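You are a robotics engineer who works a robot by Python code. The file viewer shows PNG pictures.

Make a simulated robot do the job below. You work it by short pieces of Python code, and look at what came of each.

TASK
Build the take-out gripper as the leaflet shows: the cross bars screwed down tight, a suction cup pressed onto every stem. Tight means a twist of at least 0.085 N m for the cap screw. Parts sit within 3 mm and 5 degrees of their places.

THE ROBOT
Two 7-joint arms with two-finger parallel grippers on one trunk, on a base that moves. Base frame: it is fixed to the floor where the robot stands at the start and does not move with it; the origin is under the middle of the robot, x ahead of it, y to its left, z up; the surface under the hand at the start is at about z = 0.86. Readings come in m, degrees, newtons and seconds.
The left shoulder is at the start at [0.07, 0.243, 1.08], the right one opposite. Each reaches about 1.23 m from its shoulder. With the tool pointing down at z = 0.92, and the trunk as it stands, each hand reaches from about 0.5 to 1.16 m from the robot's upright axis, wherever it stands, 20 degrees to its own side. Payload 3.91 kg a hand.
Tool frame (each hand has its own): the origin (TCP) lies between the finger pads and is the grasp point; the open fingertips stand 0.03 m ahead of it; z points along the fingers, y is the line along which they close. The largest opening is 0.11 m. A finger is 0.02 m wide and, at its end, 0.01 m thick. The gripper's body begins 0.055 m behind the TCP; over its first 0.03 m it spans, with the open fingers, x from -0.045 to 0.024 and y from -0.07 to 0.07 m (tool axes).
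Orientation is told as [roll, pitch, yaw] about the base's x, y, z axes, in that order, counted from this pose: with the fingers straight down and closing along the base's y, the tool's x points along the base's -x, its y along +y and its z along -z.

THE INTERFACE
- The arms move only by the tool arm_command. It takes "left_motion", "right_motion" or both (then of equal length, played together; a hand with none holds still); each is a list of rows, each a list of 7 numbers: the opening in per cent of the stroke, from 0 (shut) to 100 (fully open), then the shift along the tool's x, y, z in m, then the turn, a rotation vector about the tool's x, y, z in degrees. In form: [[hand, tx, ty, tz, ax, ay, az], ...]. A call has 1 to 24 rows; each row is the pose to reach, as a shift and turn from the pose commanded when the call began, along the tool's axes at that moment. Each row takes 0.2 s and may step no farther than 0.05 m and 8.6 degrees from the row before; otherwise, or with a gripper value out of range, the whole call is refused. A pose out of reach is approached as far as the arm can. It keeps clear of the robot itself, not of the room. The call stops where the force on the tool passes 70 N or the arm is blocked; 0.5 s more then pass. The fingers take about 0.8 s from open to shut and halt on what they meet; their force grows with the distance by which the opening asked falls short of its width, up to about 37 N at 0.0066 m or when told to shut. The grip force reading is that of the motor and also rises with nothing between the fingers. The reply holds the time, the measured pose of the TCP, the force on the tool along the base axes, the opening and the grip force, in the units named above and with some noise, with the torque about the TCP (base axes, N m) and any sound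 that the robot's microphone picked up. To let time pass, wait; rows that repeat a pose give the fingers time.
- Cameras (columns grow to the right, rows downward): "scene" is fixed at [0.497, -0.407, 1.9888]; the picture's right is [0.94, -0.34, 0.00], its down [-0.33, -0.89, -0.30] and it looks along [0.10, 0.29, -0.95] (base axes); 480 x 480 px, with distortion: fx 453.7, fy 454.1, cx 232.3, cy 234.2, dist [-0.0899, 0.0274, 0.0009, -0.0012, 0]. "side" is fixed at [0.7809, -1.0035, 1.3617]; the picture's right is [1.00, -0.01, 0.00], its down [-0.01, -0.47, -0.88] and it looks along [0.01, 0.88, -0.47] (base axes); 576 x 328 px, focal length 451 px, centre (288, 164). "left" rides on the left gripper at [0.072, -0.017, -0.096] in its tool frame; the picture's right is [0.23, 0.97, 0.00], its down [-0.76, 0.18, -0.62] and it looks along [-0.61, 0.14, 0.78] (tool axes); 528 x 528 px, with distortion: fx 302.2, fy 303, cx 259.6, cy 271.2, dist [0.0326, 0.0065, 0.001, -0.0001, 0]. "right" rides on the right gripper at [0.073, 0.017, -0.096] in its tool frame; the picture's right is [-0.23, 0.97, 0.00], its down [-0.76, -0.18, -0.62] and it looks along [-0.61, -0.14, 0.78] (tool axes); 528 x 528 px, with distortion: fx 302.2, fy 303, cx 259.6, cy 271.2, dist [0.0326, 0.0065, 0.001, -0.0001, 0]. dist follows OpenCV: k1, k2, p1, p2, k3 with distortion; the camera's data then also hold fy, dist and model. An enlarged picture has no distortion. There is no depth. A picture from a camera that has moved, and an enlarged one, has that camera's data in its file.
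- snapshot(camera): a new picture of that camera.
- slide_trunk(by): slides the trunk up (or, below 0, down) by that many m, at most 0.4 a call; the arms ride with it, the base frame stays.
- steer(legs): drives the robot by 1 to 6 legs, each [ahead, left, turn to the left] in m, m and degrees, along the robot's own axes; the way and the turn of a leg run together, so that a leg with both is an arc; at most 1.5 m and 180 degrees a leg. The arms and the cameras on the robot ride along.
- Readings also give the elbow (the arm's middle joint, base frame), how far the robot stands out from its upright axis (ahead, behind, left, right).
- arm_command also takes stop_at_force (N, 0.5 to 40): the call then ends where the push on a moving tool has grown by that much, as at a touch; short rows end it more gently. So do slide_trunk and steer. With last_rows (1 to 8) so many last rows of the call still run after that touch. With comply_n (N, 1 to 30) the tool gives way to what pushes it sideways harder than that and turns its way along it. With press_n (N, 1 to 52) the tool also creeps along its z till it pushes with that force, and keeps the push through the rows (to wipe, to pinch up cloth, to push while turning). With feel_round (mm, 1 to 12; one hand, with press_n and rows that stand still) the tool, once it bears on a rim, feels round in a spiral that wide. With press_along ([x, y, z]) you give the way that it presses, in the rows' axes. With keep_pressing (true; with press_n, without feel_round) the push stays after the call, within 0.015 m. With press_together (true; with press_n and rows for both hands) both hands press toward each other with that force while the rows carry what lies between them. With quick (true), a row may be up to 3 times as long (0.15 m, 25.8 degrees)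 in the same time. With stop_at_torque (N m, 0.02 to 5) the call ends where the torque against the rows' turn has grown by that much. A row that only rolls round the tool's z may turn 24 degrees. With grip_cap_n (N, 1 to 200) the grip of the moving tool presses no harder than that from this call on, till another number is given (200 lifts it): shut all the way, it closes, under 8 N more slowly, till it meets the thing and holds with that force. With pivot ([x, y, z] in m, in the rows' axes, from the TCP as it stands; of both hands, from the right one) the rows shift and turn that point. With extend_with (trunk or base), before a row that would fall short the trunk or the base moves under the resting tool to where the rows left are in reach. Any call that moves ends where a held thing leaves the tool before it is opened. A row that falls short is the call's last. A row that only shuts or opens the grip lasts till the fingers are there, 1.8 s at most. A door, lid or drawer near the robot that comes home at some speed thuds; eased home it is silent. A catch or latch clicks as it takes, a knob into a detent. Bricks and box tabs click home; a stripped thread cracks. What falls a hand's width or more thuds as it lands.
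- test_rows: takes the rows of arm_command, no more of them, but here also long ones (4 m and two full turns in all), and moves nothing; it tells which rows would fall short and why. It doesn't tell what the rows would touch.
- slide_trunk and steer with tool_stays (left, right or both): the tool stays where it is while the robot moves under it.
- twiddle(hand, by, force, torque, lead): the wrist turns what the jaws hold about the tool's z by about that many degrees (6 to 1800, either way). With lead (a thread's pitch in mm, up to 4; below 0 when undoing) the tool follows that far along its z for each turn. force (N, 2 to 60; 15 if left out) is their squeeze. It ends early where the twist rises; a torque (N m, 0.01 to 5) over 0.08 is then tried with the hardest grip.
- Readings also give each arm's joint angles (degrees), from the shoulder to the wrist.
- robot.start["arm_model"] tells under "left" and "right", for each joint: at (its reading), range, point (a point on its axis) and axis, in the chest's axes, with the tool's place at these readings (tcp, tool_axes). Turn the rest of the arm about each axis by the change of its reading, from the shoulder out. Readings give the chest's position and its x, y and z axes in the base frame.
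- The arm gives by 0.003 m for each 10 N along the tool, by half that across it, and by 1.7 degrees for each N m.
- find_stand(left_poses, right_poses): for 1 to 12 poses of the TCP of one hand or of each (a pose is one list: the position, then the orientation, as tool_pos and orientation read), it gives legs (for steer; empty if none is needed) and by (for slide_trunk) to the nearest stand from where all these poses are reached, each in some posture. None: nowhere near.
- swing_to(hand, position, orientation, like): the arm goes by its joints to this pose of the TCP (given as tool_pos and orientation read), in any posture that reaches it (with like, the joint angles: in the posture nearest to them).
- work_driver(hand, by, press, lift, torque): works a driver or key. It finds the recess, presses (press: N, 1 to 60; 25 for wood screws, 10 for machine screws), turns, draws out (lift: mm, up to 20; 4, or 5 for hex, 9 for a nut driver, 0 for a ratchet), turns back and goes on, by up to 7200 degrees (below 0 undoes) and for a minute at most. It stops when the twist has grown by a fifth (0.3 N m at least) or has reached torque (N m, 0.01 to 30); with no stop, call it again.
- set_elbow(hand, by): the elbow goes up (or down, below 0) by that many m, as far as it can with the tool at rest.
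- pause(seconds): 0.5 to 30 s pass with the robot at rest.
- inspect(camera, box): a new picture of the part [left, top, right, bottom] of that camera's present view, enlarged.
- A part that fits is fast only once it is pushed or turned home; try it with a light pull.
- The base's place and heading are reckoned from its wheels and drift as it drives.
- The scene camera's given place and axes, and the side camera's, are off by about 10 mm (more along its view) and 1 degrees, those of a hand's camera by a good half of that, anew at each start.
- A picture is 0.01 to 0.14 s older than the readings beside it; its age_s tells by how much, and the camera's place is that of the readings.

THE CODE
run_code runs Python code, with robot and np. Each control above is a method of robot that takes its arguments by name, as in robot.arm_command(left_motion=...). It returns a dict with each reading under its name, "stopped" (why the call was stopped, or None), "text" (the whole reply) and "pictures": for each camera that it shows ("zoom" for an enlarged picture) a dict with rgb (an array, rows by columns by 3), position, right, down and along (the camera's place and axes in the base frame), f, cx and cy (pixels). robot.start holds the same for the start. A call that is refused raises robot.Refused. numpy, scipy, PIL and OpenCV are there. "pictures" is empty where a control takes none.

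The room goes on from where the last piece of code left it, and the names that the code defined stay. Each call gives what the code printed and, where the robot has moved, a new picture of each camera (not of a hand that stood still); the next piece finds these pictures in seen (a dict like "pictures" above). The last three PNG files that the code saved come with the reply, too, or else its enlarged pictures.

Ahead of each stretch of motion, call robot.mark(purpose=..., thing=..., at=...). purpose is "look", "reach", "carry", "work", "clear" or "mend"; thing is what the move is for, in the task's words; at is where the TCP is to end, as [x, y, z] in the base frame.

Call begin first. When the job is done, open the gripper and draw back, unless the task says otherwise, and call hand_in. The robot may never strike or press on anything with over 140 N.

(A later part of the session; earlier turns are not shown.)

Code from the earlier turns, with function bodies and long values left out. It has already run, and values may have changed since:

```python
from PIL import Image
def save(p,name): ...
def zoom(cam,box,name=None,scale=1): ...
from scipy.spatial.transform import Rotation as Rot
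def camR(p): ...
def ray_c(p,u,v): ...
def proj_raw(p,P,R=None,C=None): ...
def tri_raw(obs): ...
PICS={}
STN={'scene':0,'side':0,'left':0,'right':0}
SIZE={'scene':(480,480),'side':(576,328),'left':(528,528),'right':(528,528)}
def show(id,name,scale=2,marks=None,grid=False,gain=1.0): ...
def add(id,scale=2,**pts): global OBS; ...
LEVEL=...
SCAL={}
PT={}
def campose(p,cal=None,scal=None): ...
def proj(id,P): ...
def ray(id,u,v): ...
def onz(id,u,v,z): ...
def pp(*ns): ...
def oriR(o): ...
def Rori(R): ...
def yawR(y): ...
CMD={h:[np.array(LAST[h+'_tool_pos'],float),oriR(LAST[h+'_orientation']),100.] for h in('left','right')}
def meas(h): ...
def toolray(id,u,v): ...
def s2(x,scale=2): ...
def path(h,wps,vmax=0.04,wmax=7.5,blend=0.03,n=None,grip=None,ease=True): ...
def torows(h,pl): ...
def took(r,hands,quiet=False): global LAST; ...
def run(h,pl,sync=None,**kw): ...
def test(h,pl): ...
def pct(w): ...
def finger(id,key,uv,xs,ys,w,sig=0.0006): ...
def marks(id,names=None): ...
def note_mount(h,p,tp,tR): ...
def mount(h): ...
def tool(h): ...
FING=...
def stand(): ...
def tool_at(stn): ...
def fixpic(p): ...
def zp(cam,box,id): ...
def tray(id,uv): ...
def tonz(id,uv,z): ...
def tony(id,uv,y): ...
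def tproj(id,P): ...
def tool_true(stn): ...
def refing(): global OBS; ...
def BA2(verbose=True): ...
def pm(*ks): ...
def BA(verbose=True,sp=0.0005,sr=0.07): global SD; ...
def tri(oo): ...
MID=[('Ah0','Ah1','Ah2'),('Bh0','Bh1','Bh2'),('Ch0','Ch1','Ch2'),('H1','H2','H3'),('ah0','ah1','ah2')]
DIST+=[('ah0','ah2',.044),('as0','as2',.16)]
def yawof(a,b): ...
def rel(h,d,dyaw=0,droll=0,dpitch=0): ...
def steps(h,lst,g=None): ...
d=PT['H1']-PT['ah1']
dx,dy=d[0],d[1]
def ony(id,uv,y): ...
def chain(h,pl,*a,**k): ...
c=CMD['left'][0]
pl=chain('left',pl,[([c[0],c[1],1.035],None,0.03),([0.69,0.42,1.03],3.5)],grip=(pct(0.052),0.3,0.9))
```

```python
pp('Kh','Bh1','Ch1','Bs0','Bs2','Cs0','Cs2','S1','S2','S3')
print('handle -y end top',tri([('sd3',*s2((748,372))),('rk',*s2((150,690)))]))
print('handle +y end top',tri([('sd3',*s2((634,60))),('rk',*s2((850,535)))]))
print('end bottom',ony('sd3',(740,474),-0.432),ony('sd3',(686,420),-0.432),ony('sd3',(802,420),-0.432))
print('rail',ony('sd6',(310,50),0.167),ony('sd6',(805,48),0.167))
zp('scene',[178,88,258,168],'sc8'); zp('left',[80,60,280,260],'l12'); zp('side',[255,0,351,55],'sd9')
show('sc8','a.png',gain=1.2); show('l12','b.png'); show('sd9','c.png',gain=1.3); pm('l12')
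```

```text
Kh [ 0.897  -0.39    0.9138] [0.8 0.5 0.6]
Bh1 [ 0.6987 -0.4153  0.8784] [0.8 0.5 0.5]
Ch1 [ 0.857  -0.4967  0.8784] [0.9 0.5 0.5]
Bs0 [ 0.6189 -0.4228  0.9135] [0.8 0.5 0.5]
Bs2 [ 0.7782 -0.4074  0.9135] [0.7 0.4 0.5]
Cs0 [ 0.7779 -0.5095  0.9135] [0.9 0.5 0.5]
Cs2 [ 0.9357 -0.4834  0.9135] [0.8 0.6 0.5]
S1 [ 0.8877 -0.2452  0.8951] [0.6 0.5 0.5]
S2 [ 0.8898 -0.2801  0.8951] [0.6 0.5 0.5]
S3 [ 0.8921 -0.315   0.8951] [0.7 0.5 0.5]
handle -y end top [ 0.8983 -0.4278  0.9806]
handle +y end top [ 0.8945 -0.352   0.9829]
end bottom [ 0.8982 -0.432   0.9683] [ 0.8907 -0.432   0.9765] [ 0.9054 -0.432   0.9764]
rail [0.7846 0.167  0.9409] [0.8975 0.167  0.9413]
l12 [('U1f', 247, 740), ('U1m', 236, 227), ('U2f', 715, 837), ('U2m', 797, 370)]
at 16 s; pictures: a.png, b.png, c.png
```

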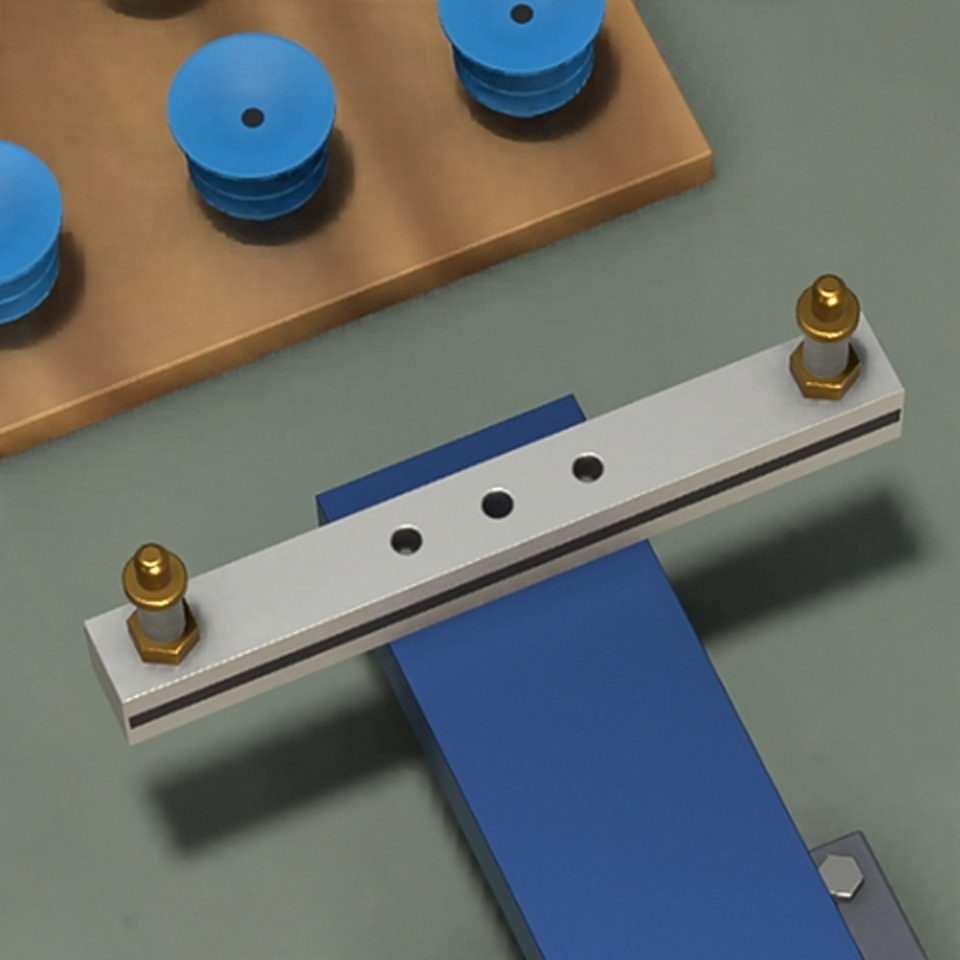

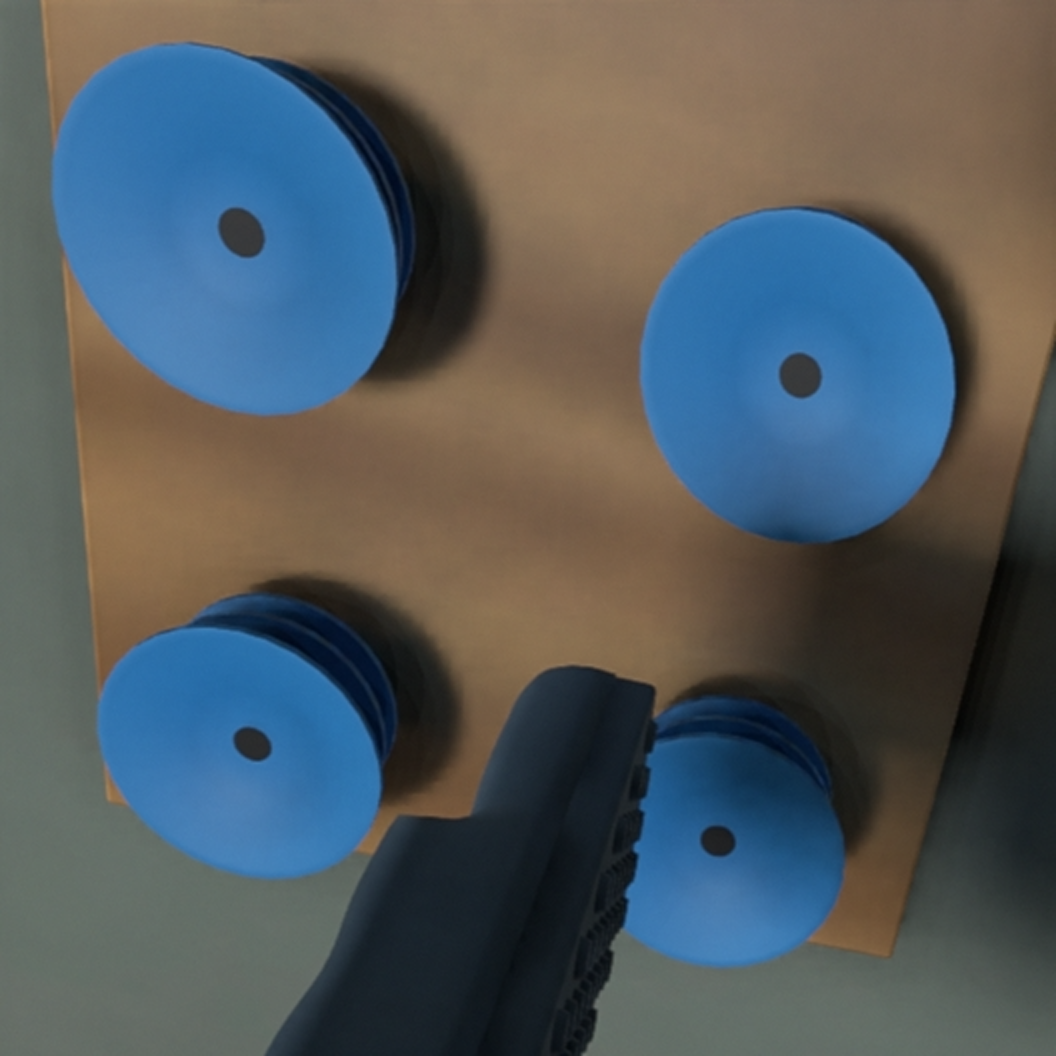

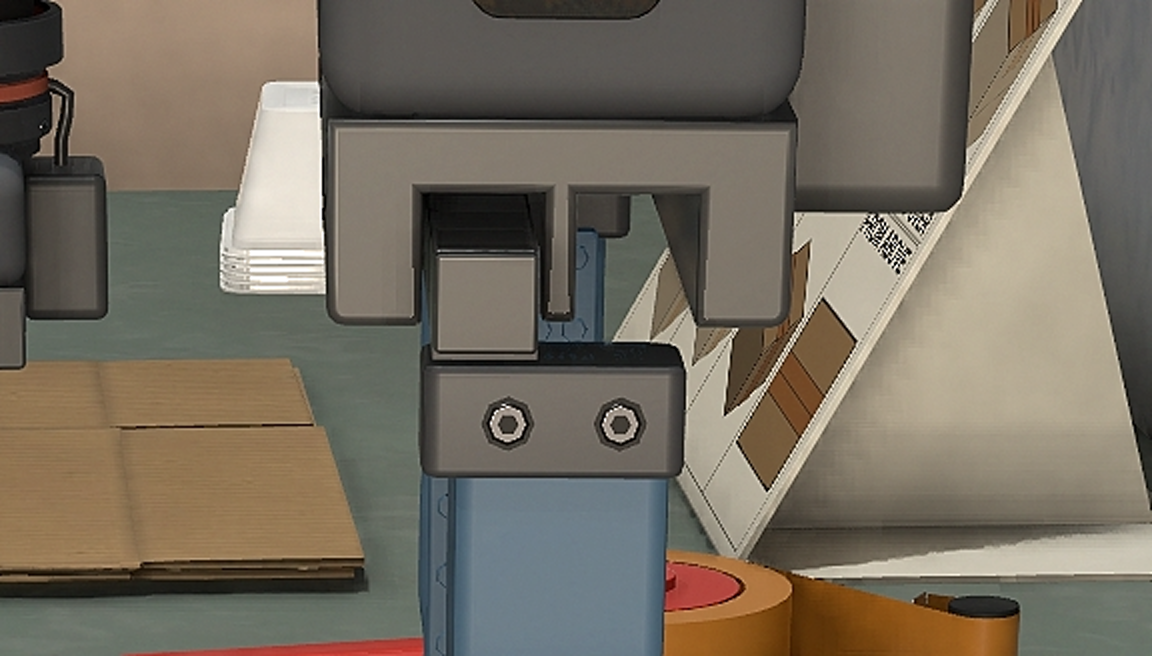

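```python
add('l12',U1m=(241.5,232.5),U2m=(800.5,375.5),U1f=(252,744),U2f=(718,841))
add('sc8',P1h0=(406,540),P1h1=(497,503.5),P1h2=(588,467.5),P1s0=(149,554),P1s2=(828,285))
c=PT['Ch1'].copy(); yC=yawof(PT['Cs0'],PT['Cs2']); print(yC)
robot.mark(purpose='reach',thing='cross bar (far right one on the bench)',at=[float(c[0]),float(c[1]),0.8945])
r=run('right',path('right',[([c[0]-0.005,c[1]+0.008,1.02],yC-1),([c[0],c[1],0.955],yC)],grip=pct(0.045))); stand()
zp('right',[165,125,365,325],'r5'); show('r5','a.png',gain=1.4); pm('r5')
```

```text
9.372029541100723
t 18.9 stopped None
right pos [0.8553, -0.4957, 0.9581] ori [-0.1, 0.2, 9.2] F [-0.5, -0.3, 0.2] T [-0.02, -0.01, -0.02] w 0.045 gf 0.0 q [97.1, 58.3, -91.4, 84.6, -87.0, 94.6, -162.8]
   cmd [ 0.857  -0.4967  0.955 ] [0.   0.   9.37] meas-cmd mm [-1.7  1.   3.1]
   | right joints allow a turn about the tool's z of: [330.0, 0.0]
r5 [('Cc2l', 648, 896), ('Cc2r', 504, 920), ('Ch0', 366, 116), ('Ch1', 418, 313), ('Ch2', 463, 483), ('Cs2', 567, 1018)]
at 19 s; pictures: scene, right, side, a.png
```

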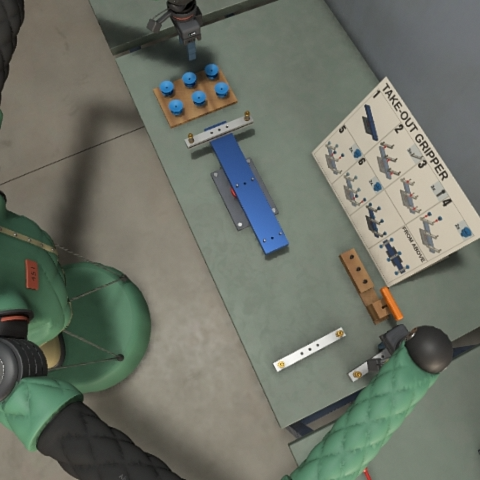

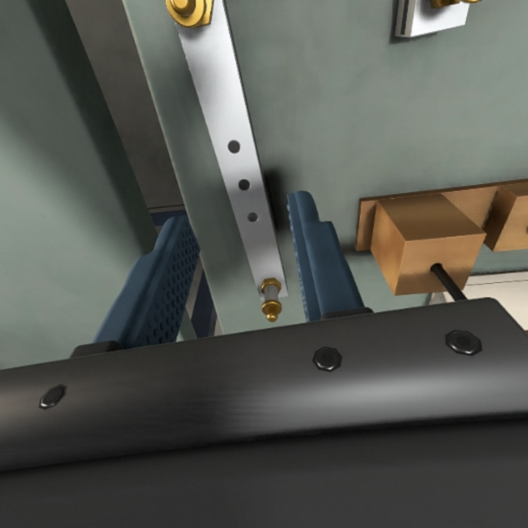

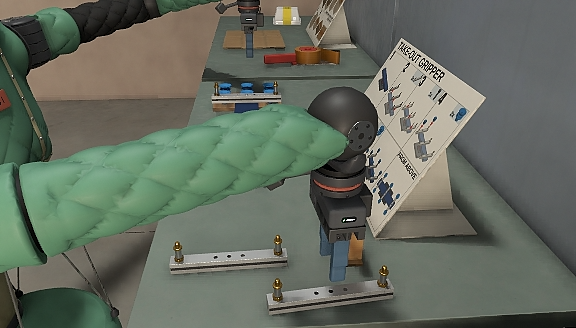

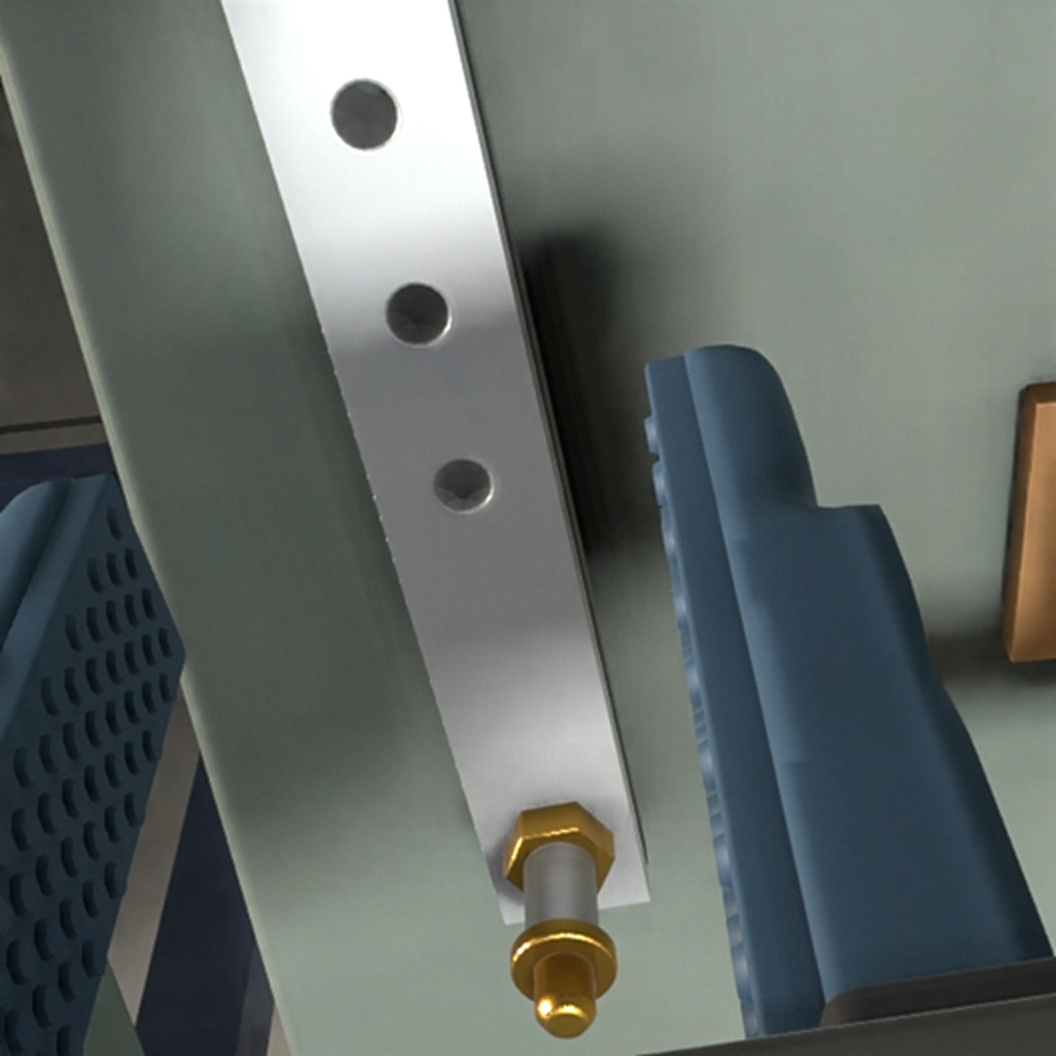

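```python
add('r5',Ch0=(366,115.5),Ch1=(419,315),Ch2=(464.5,486),Cs2=(566,1021),Cc2l=(650,901),Cc2r=(504,924))
FING+=[('r5','a',(113,474),1,-1,.045),('r5','b',(186,656),-1,-1,.045),('r5','c',(645,363),1,1,.045)]
refing()
for k,p in PICS.items():
    if k[0]=='T': p['stn']=('T',0)
BA()
def here(h): return tool_true((h,STN[h]))
def aim(h,p,R=None):
    "commanded pose that should bring the true tool to p,R, given the present offset"
    tp,tR=here(h)
    if np.isscalar(R): R=yawR(R)
    return np.array(p)+CMD[h][0]-tp,(None if R is None else R@tR.T@CMD[h][1])
tp,tR=here('right'); print(tp,Rori(tR),PT['Ch1'])
c=PT['Ch1']; g=aim('right',[c[0],c[1],c[2]+0.0155],yawof(PT['Cs0'],PT['Cs2']))
pl=path('right',[g],vmax=0.02,grip=pct(0.034)); pl+=[(pl[-1][0],pl[-1][1],0)]
r=run('right',pl); stand()
H=PT['H2']
plC=path('right',[([c[0]-0.004,c[1],1.05],8,0.04),([H[0]+0.005,H[1]-0.04,1.04],3.5,0.04),([H[0],H[1],0.983],3.5)],vmax=0.042); test('right',plC)
```

```text
cost 48.3 nres 594 npar 314
scene [ 2.9  1.1 -6.9] [0.04 0.32 0.75] sd [1.4 1.4 0.7] [0.06 0.07 0.05]
side [0.4 2.9 7.7] [ 0.26  0.43 -0.18] sd [1.  0.6 0.7] [0.02 0.05 0.04]
left [-1.5  4.1  0.3] [ 0.25  0.98 -0.15] sd [0.3 0.3 0.4] [0.08 0.08 0.06]
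right [7.2 2.4 4.1] [ 0.07  0.49 -0.52] sd [0.4 0.3 0.4] [0.12 0.12 0.08]
big []
{'beam': 0.9285, 'dow': 0.9423, 'bolt': 0.8743, 'bar': 0.8785, 'stem': 0.9135, 'cup': 0.9013, 'scr': 0.8952, 'W': 0.88}
[ 0.8552 -0.496   0.9579] [-0.0467  0.1811  9.2621] [ 0.8568 -0.4966  0.8785]
t 20.8 stopped None
right pos [0.8573, -0.4978, 0.8932] ori [0.1, -0.3, 9.4] F [0.8, -0.3, 0.0] T [0.02, -0.13, 0.0] w 0.0212 gf 36.8 q [92.6, 58.7, -91.8, 84.9, -88.9, 89.7, -163.2]
   cmd [ 0.8586 -0.4973  0.8911] [ 0.05 -0.18  9.44] meas-cmd mm [-1.3 -0.5  2.1]
   | right joints allow a turn about the tool's z of: [330.0, 0.0]
19 every row is in reach
at 21 s; pictures: scene, right, side
```

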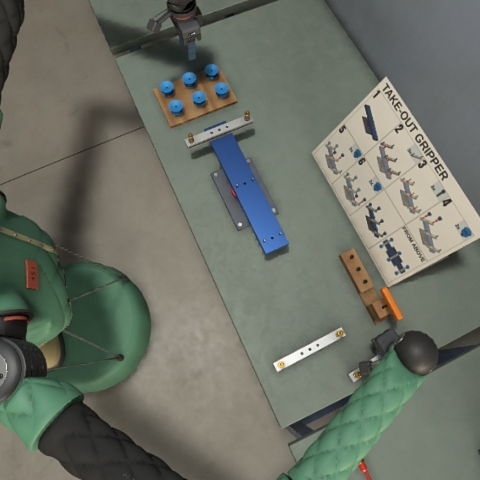

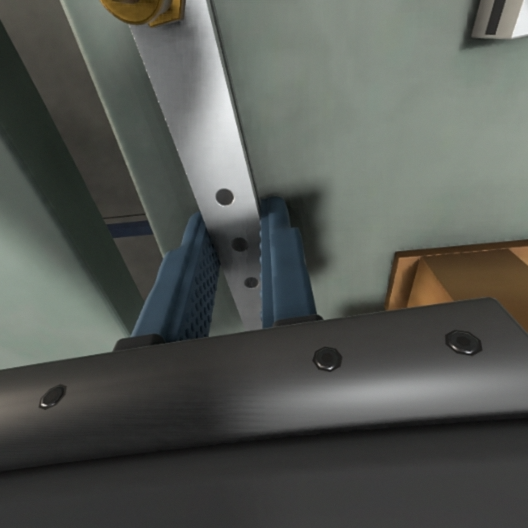

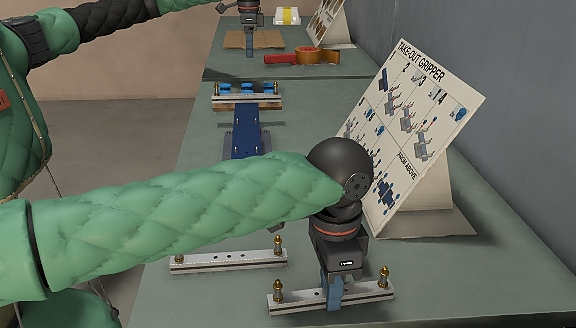

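```python
robot.mark(purpose='carry',thing='cross bar onto the middle dowels of the beam',at=[float(H[0]),float(H[1]),0.964])
plC=path('right',[([c[0]-0.004,c[1],1.045],8,0.04),([H[0]+0.008,H[1]-0.05,1.03],3.5,0.04),([H[0]+0.001,H[1],0.9805],oriR([0,-0.1,3.6]))],vmax=0.042)
r=run('right',plC); stand()
def around(cam,P,half,id,hh=None):
    "zoom about a world point"
    p=dict(robot.snapshot(camera=cam)['pictures'][cam]); p['cam']=cam; p['stn']=(cam,STN[cam]); fixpic(p)
    R,C=campose(p); u,v=proj_raw(p,P,R,C); W,Hh=SIZE[cam]; hh=hh or half*Hh/W
    u=np.clip(u,half,W-half); v=np.clip(v,hh,Hh-hh)
    return zp(cam,[u-half,v-hh,u+half,v+hh],id)
around('scene',[H[0],H[1],0.97],42,'sc9'); around('side',[H[0],H[1],0.965],50,'sd10'); zp('right',[160,140,320,300],'r6')
show('sc9','a.png',gain=1.2); show('sd10','b.png',gain=1.2); show('r6','c.png',gain=1.3)
```

```text
t 25.7 stopped None
right pos [0.7039, 0.0242, 0.9839] ori [0.0, 0.0, 3.6] F [0.7, -0.1, -1.7] T [-0.03, 0.0, 0.0] w 0.0212 gf 37.3 q [99.4, 27.8, -89.7, 106.3, -81.2, 91.9, -104.8]
   cmd [0.7017 0.0242 0.9805] [ 0.  -0.1  3.6] meas-cmd mm [2.2 0.  3.4]
   | right joints allow a turn about the tool's z of: [300.0, -60.0]
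at 26 s; pictures: scene, right, side, a.png, b.png, c.png
```

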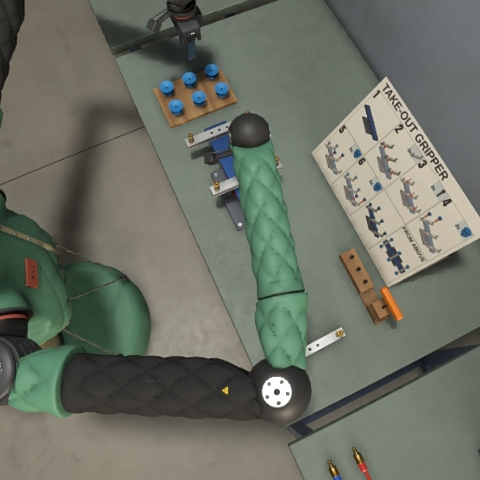

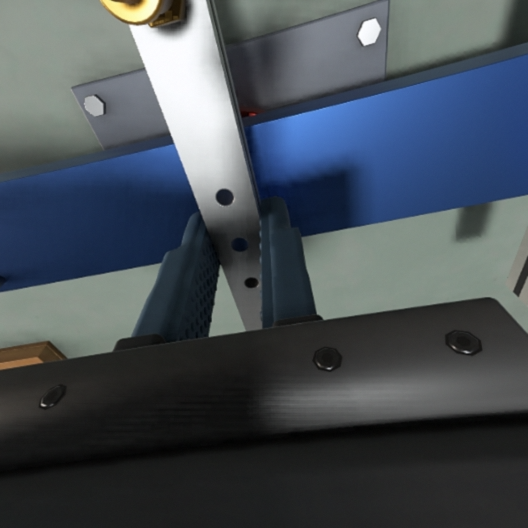

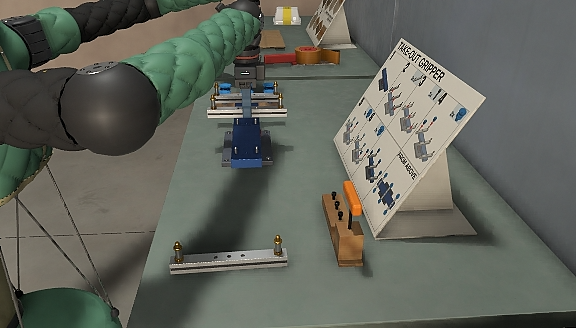

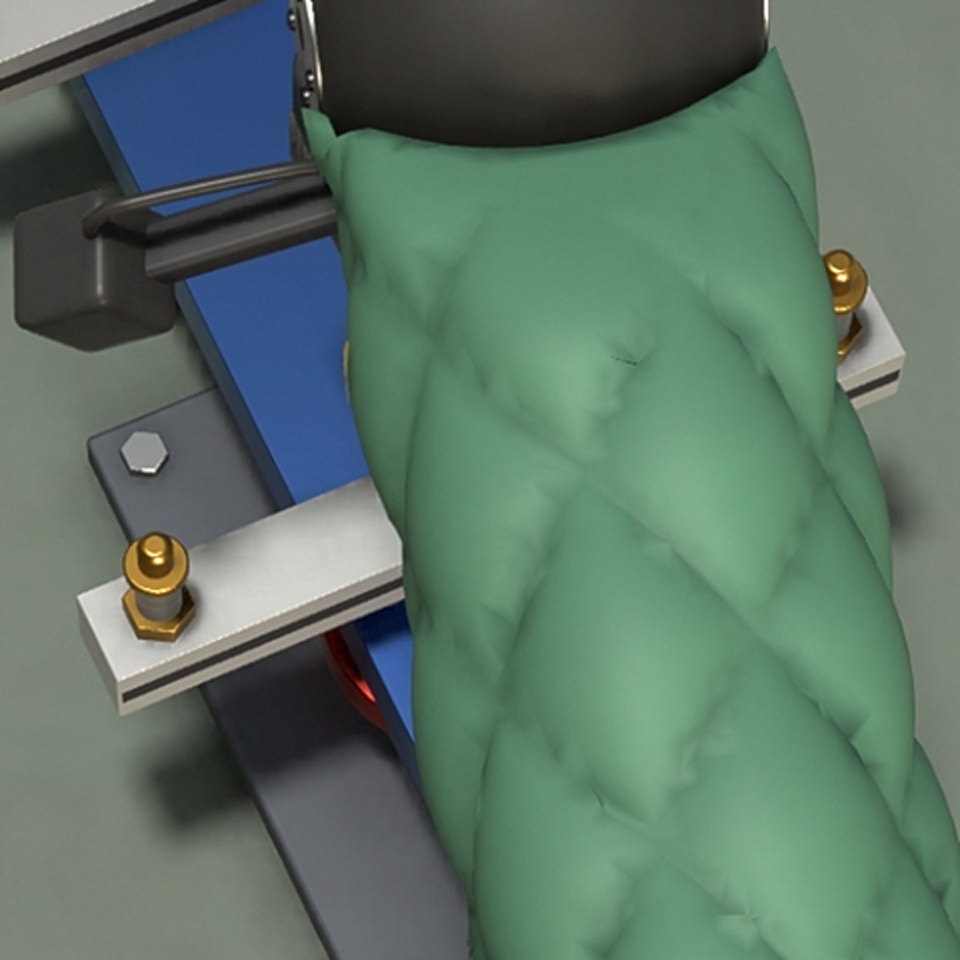

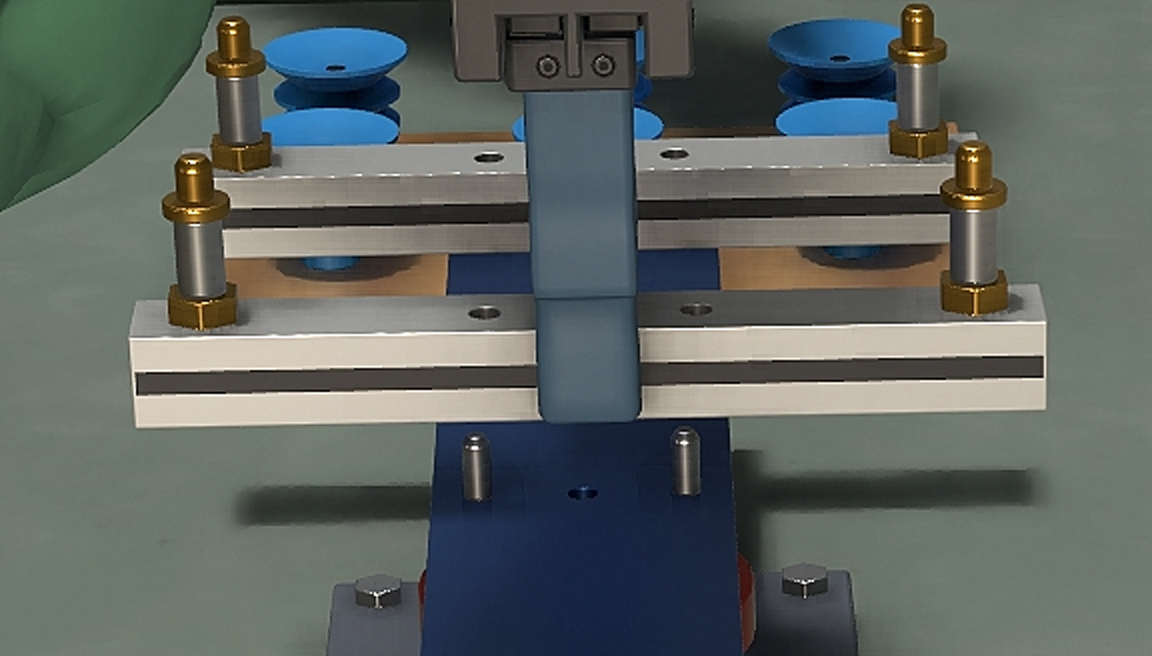

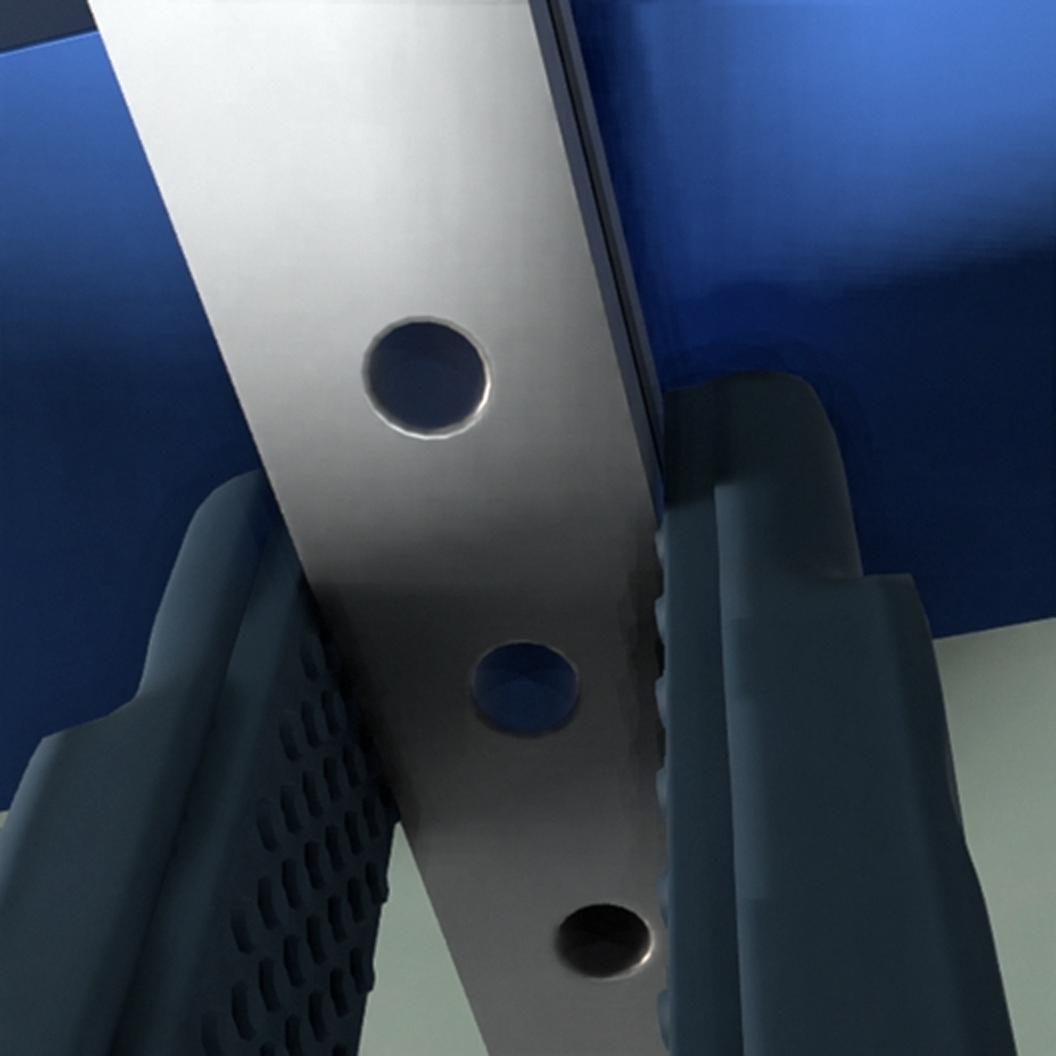

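```python
around('right',PT['Bo1n'],44,'r7'); around('right',PT['Bo3n'],44,'r8')
def pair(ids,name,gain=1.0):
    im=np.hstack([np.clip(np.asarray(PICS[i]['rgb']).astype(float)*gain,0,255).astype('uint8') for i in ids]); Image.fromarray(im).save(name)
pair(['r7','r8'],'a.png')
for k in ['r7','r8']: print(k,[(n,round(u,1),round(v,1)) for n,u,v in marks(k)])
```

```text
r7 [('Bo1n', np.float64(263.4), np.float64(179.0))]
r8 [('Bo3n', np.float64(261.4), np.float64(262.7))]
at 26 s; pictures: a.png
```

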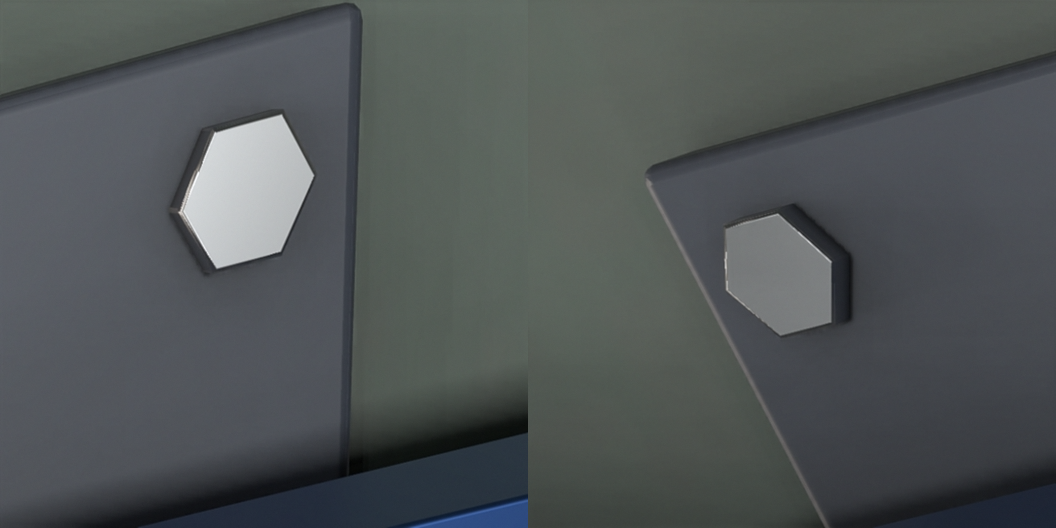

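```python
add('r7',scale=1,Bo1n=(248,192)); add('r8',scale=1,Bo3n=(778.5-528,274.5))
add('sc9',cc0l=(78,597),cc0r=(117,681),cc2r=(905,352),cs0=(153,545),cs2=(840,261))
add('sd10',cc0l=(135,301),cc0r=(129,338),cc2l=(1040,283),cc2r=(1046,320),cs0=(192,157),cs2=(973,145),ch0=(484,312.5),ch2=(696,309),P1s0=(232,20),P1s2=(917,8),P1h0=(488,157),P1h2=(674,153.5))
add('r6',ch0=(428,378),ch1=(526,690),ch2=(605,941.5))
MID+=[('ch0','ch1','ch2'),('P1h0','P1h1','P1h2')]; DIST+=[('ch0','ch2',.044),('cs0','cs2',.16),('P1s0','P1s2',.16),('P1h0','P1h2',.044)]
LEVEL['pbar']=[p+h for p in('P1','P2','P3') for h in('h0','h1','h2')]; LEVEL['pstem']=[p+h for p in('P1','P2','P3') for h in('s0','s2')]
PT['ch1']=onz('r6',*s2((526,690)),0.967)
BA(); pp('ch0','ch1','ch2','cs0','cs2','cc0l','cc0r','cc2r','H2','D2n','D2f','P1h1','H1','P1s0','P1s2')
print('yaw bar',yawof(PT['cs0'],PT['cs2']),yawof(PT['cc0r'],PT['cc2r']),'beam',yawof(PT['H3'],PT['H1'])-90)
tp,tR=here('right'); print(tp,Rori(tR),tR.T@(PT['ch1']-tp))
print({k:np.round(np.r_[v[:3]*1000,np.degrees(v[3:])],2).tolist() for k,v in SCAL.items()})
```

```text
cost 55.1 nres 667 npar 361
scene [ 2.9  1.2 -6.8] [0.05 0.32 0.75] sd [1.4 1.3 0.7] [0.06 0.06 0.04]
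side [0.5 2.9 7.8] [ 0.26  0.43 -0.18] sd [0.9 0.6 0.6] [0.02 0.05 0.04]
left [-1.5  4.1  0.3] [ 0.25  0.97 -0.16] sd [0.3 0.3 0.3] [0.08 0.08 0.06]
right [7.2 2.3 4.1] [ 0.07  0.51 -0.49] sd [0.3 0.3 0.4] [0.11 0.11 0.08]
big []
{'beam': 0.9285, 'dow': 0.9423, 'bolt': 0.8744, 'bar': 0.8785, 'stem': 0.9135, 'cup': 0.9013, 'scr': 0.8952, 'W': 0.88, 'pbar': 0.9486, 'pstem': 0.9831}
ch0 [0.6822 0.0232 0.9696] [0.3 0.4 0.5]
ch1 [0.7041 0.0246 0.9695] [0.3 0.4 0.4]
ch2 [0.7261 0.026  0.9693] [0.3 0.4 0.4]
cs0 [0.6242 0.0196 1.0046] [0.3 0.5 0.5]
cs2 [0.7839 0.0295 1.0039] [0.3 0.5 0.5]
cc0l [0.6088 0.0289 0.97  ] [0.4 0.5 0.5]
cc0r [0.6102 0.0076 0.9698] [0.3 0.5 0.5]
cc2r [0.799  0.0194 0.9692] [0.4 0.5 0.5]
H2 [0.7008 0.0241 0.9285] [0.3 0.3 0.4]
D2n [0.6788 0.0226 0.9424] [0.3 0.3 0.4]
D2f [0.7227 0.0252 0.9424] [0.3 0.3 0.4]
P1h1 [0.6912 0.1834 0.9486] [0.3 0.4 0.5]
H1 [0.691  0.1838 0.9286] [0.3 0.3 0.4]
P1s0 [0.6112 0.179  0.9831] [0.3 0.5 0.5]
P1s2 [0.771  0.1887 0.9831] [0.3 0.5 0.5]
yaw bar 3.526456784474597 3.5624855526399704 beam 3.511974606052547
[0.7032 0.0244 0.9831] [ 0.0181 -0.069   3.613 ] [-0.0009  0.0001  0.0136]
{('left', 0): [-0.38, -0.07, -0.36, -0.01, -0.03, 0.01], ('right', 0): [0.16, -0.16, -0.2, -0.01, 0.01, 0.02], ('left', 1): [0.68, -0.2, 0.31, 0.02, 0.03, 0.04], ('left', 3): [-0.03, 0.44, -0.18, -0.01, 0.04, -0.06], ('left', 5): [-0.27, -0.19, -0.18, 0.02, -0.02, -0.0], ('right', 6): [-0.03, -0.18, 0.26, 0.03, -0.0, -0.01], ('right', 8): [0.77, -0.81, -0.17, 0.02, 0.03, 0.04]}
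at 26 s; pictures: none, as the robot has not moved
```

```python
d=PT['H2']-PT['ch1']; dx,dy=d[0],d[1]
pl=steps('right',[([dx*.6,dy*.6,-0.001],0,0,-.15),([dx,dy,-0.0025],0,0,-.25)]+[([dx,dy,-z],0,0,-.25) for z in(0.005,0.008,0.012,0.016,0.019,0.0215,0.0228)])
r=run('right',pl,stop_at_force=8); stand()
around('side',[H[0],H[1],0.95],50,'sd11'); show('sd11','a.png',gain=1.2)
print([2*proj('sd11',PT[n]+[dx,dy,0.9486-PT[n][2]])+.5 for n in('cc0r','cc2r')])
```

```text
t 27.3 stopped stopped in row 6 (right hand): the force on the tool changed by as much as was asked; the commanded pose now lies on the row's line, as far along as the tool got
right pos [0.6992, 0.0227, 0.9762] ori [0.1, -0.3, 3.5] F [3.7, 0.6, 0.3] T [0.02, -0.1, 0.02] w 0.0212 gf 36.9 q [98.9, 28.0, -89.8, 107.3, -82.0, 91.5, -104.2]
   cmd [0.6992 0.0227 0.9762] [-0.02 -0.35  3.6 ] meas-cmd mm [0. 0. 0.]
   | right joints allow a turn about the tool's z of: [280.0, -60.0] | stopped in row 6 (right hand): the force on the tool changed by as much as was asked; the commanded pose now lies on the row's line, as far along as the tool got
[array([119.9683, 366.273 ]), array([1029.6251,  344.4278])]
at 27 s; pictures: scene, right, side, a.png
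```

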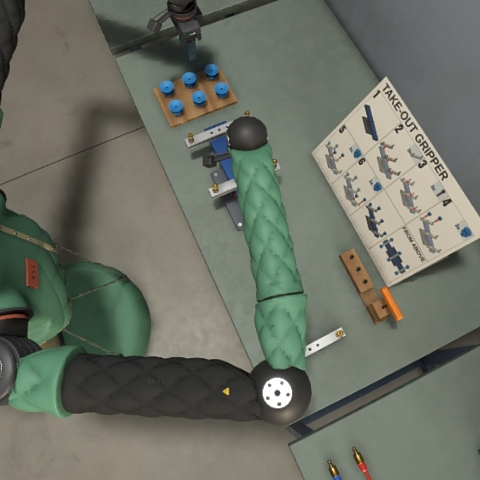

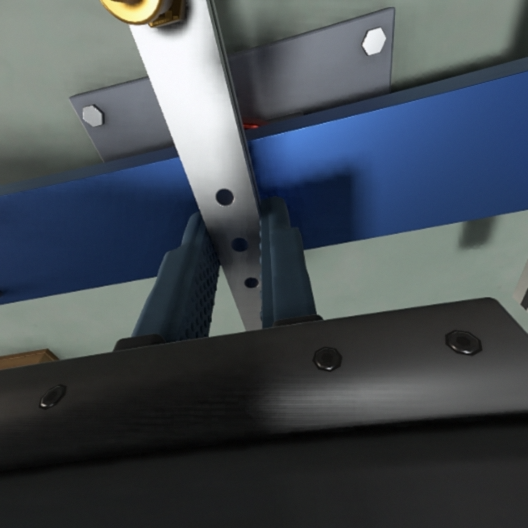

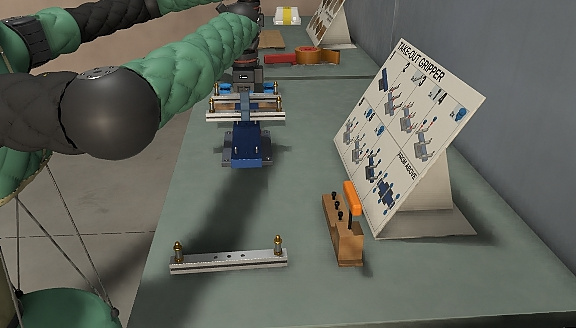

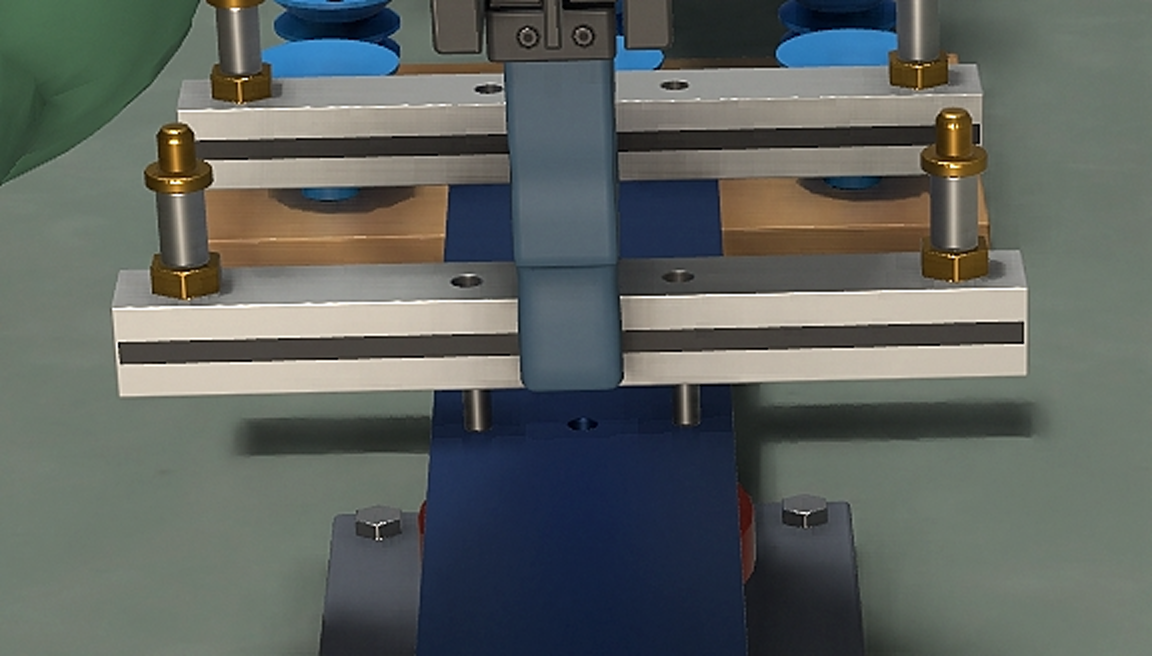

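```python
around('scene',[H[0],H[1],0.97],42,'sc10'); show('sc10','a.png',gain=1.2)
around('right',PT['Bo1n'],44,'r9'); around('right',PT['Bo3n'],44,'r10'); pair(['r9','r10'],'b.png')
```

```text
at 27 s; pictures: a.png, b.png
```

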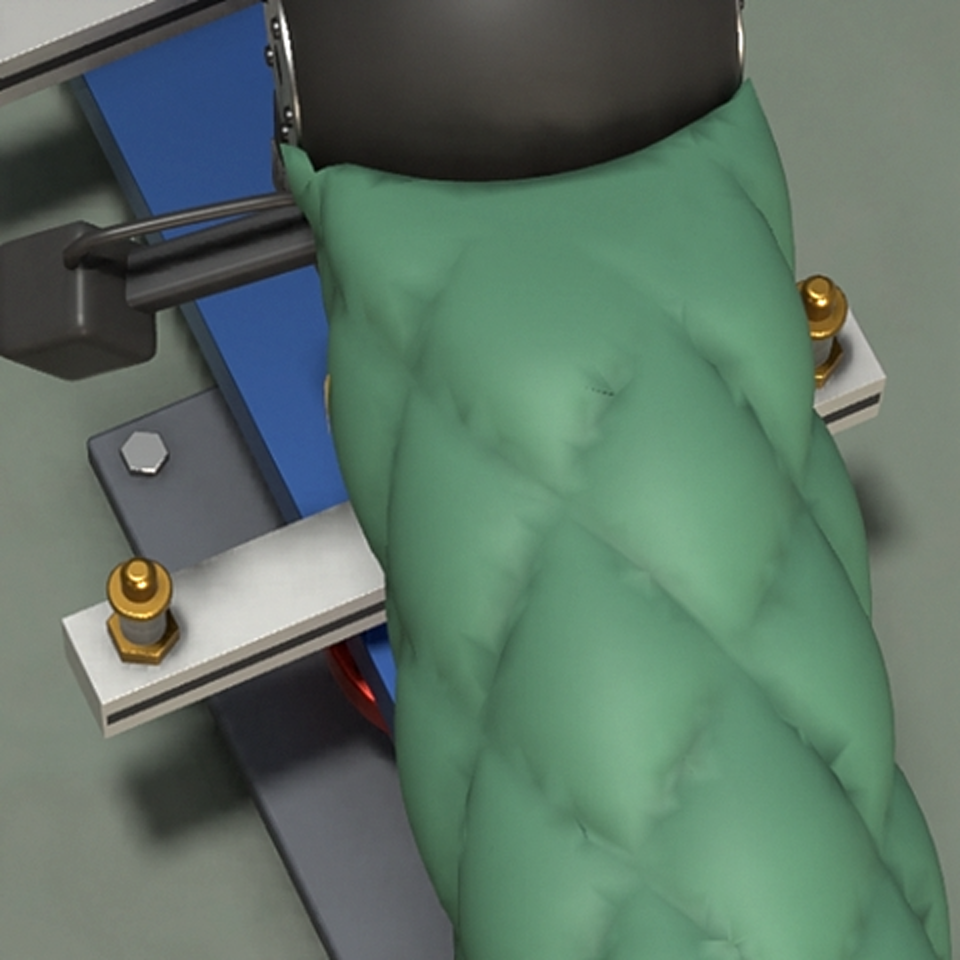

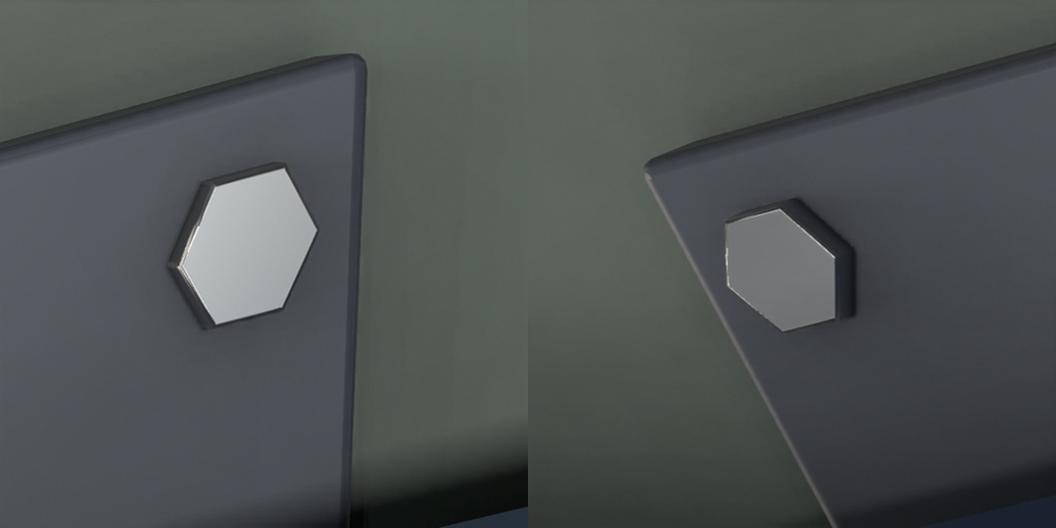

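```python
def T2(*oo): return tri([(id,*s2(uv)) for id,uv in oo])
a0=T2(('sc10',(137,571)),('sd11',(175,127))); a2=T2(('sc10',(818,286)),('sd11',(954,112)))
c0=T2(('sc10',(102,706)),('sd11',(112,309))); c2=T2(('sc10',(886,377)),('sd11',(1028,287)))
print(a0,a2,(a0+a2)/2-PT['H2'],yawof(a0,a2)); print(c0,c2,(c0+c2)/2-(PT['cc0r']+PT['cc2r'])/2+PT['ch1']-PT['H2'],yawof(c0,c2))
```

```text
[0.62   0.0188 0.9965] [0.7798 0.0293 0.9961] [-0.0009 -0.      0.0678] 3.742942454573026
[0.6061 0.0068 0.9614] [0.7951 0.0185 0.9615] [-0.0006 -0.0003  0.0329] 3.562226025742075
at 27 s; pictures: none, as the robot has not moved
```

```python
dx,dy=0.0012,0.0002
pl=steps('right',[[dx,dy,-0.0004]]+[[dx,dy,-z] for z in(0.0015,0.004,0.007,0.010,0.0125,0.014)])
r=run('right',pl,stop_at_force=12); stand()
around('side',[H[0],H[1],0.95],50,'sd12'); show('sd12','a.png',gain=1.2)
```

```text
t 29.1 stopped None
right pos [0.699, 0.0241, 0.9642] ori [-0.1, -0.3, 3.6] F [0.4, -1.6, -1.6] T [-0.02, 0.0, 0.03] w 0.0212 gf 36.8 q [98.1, 27.9, -90.2, 107.2, -82.8, 91.0, -104.2]
   cmd [0.7004 0.0229 0.9622] [-0.02 -0.35  3.6 ] meas-cmd mm [-1.4  1.2  2. ]
   | right joints allow a turn about the tool's z of: [280.0, -60.0]
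at 29 s; pictures: scene, right, side, a.png
```

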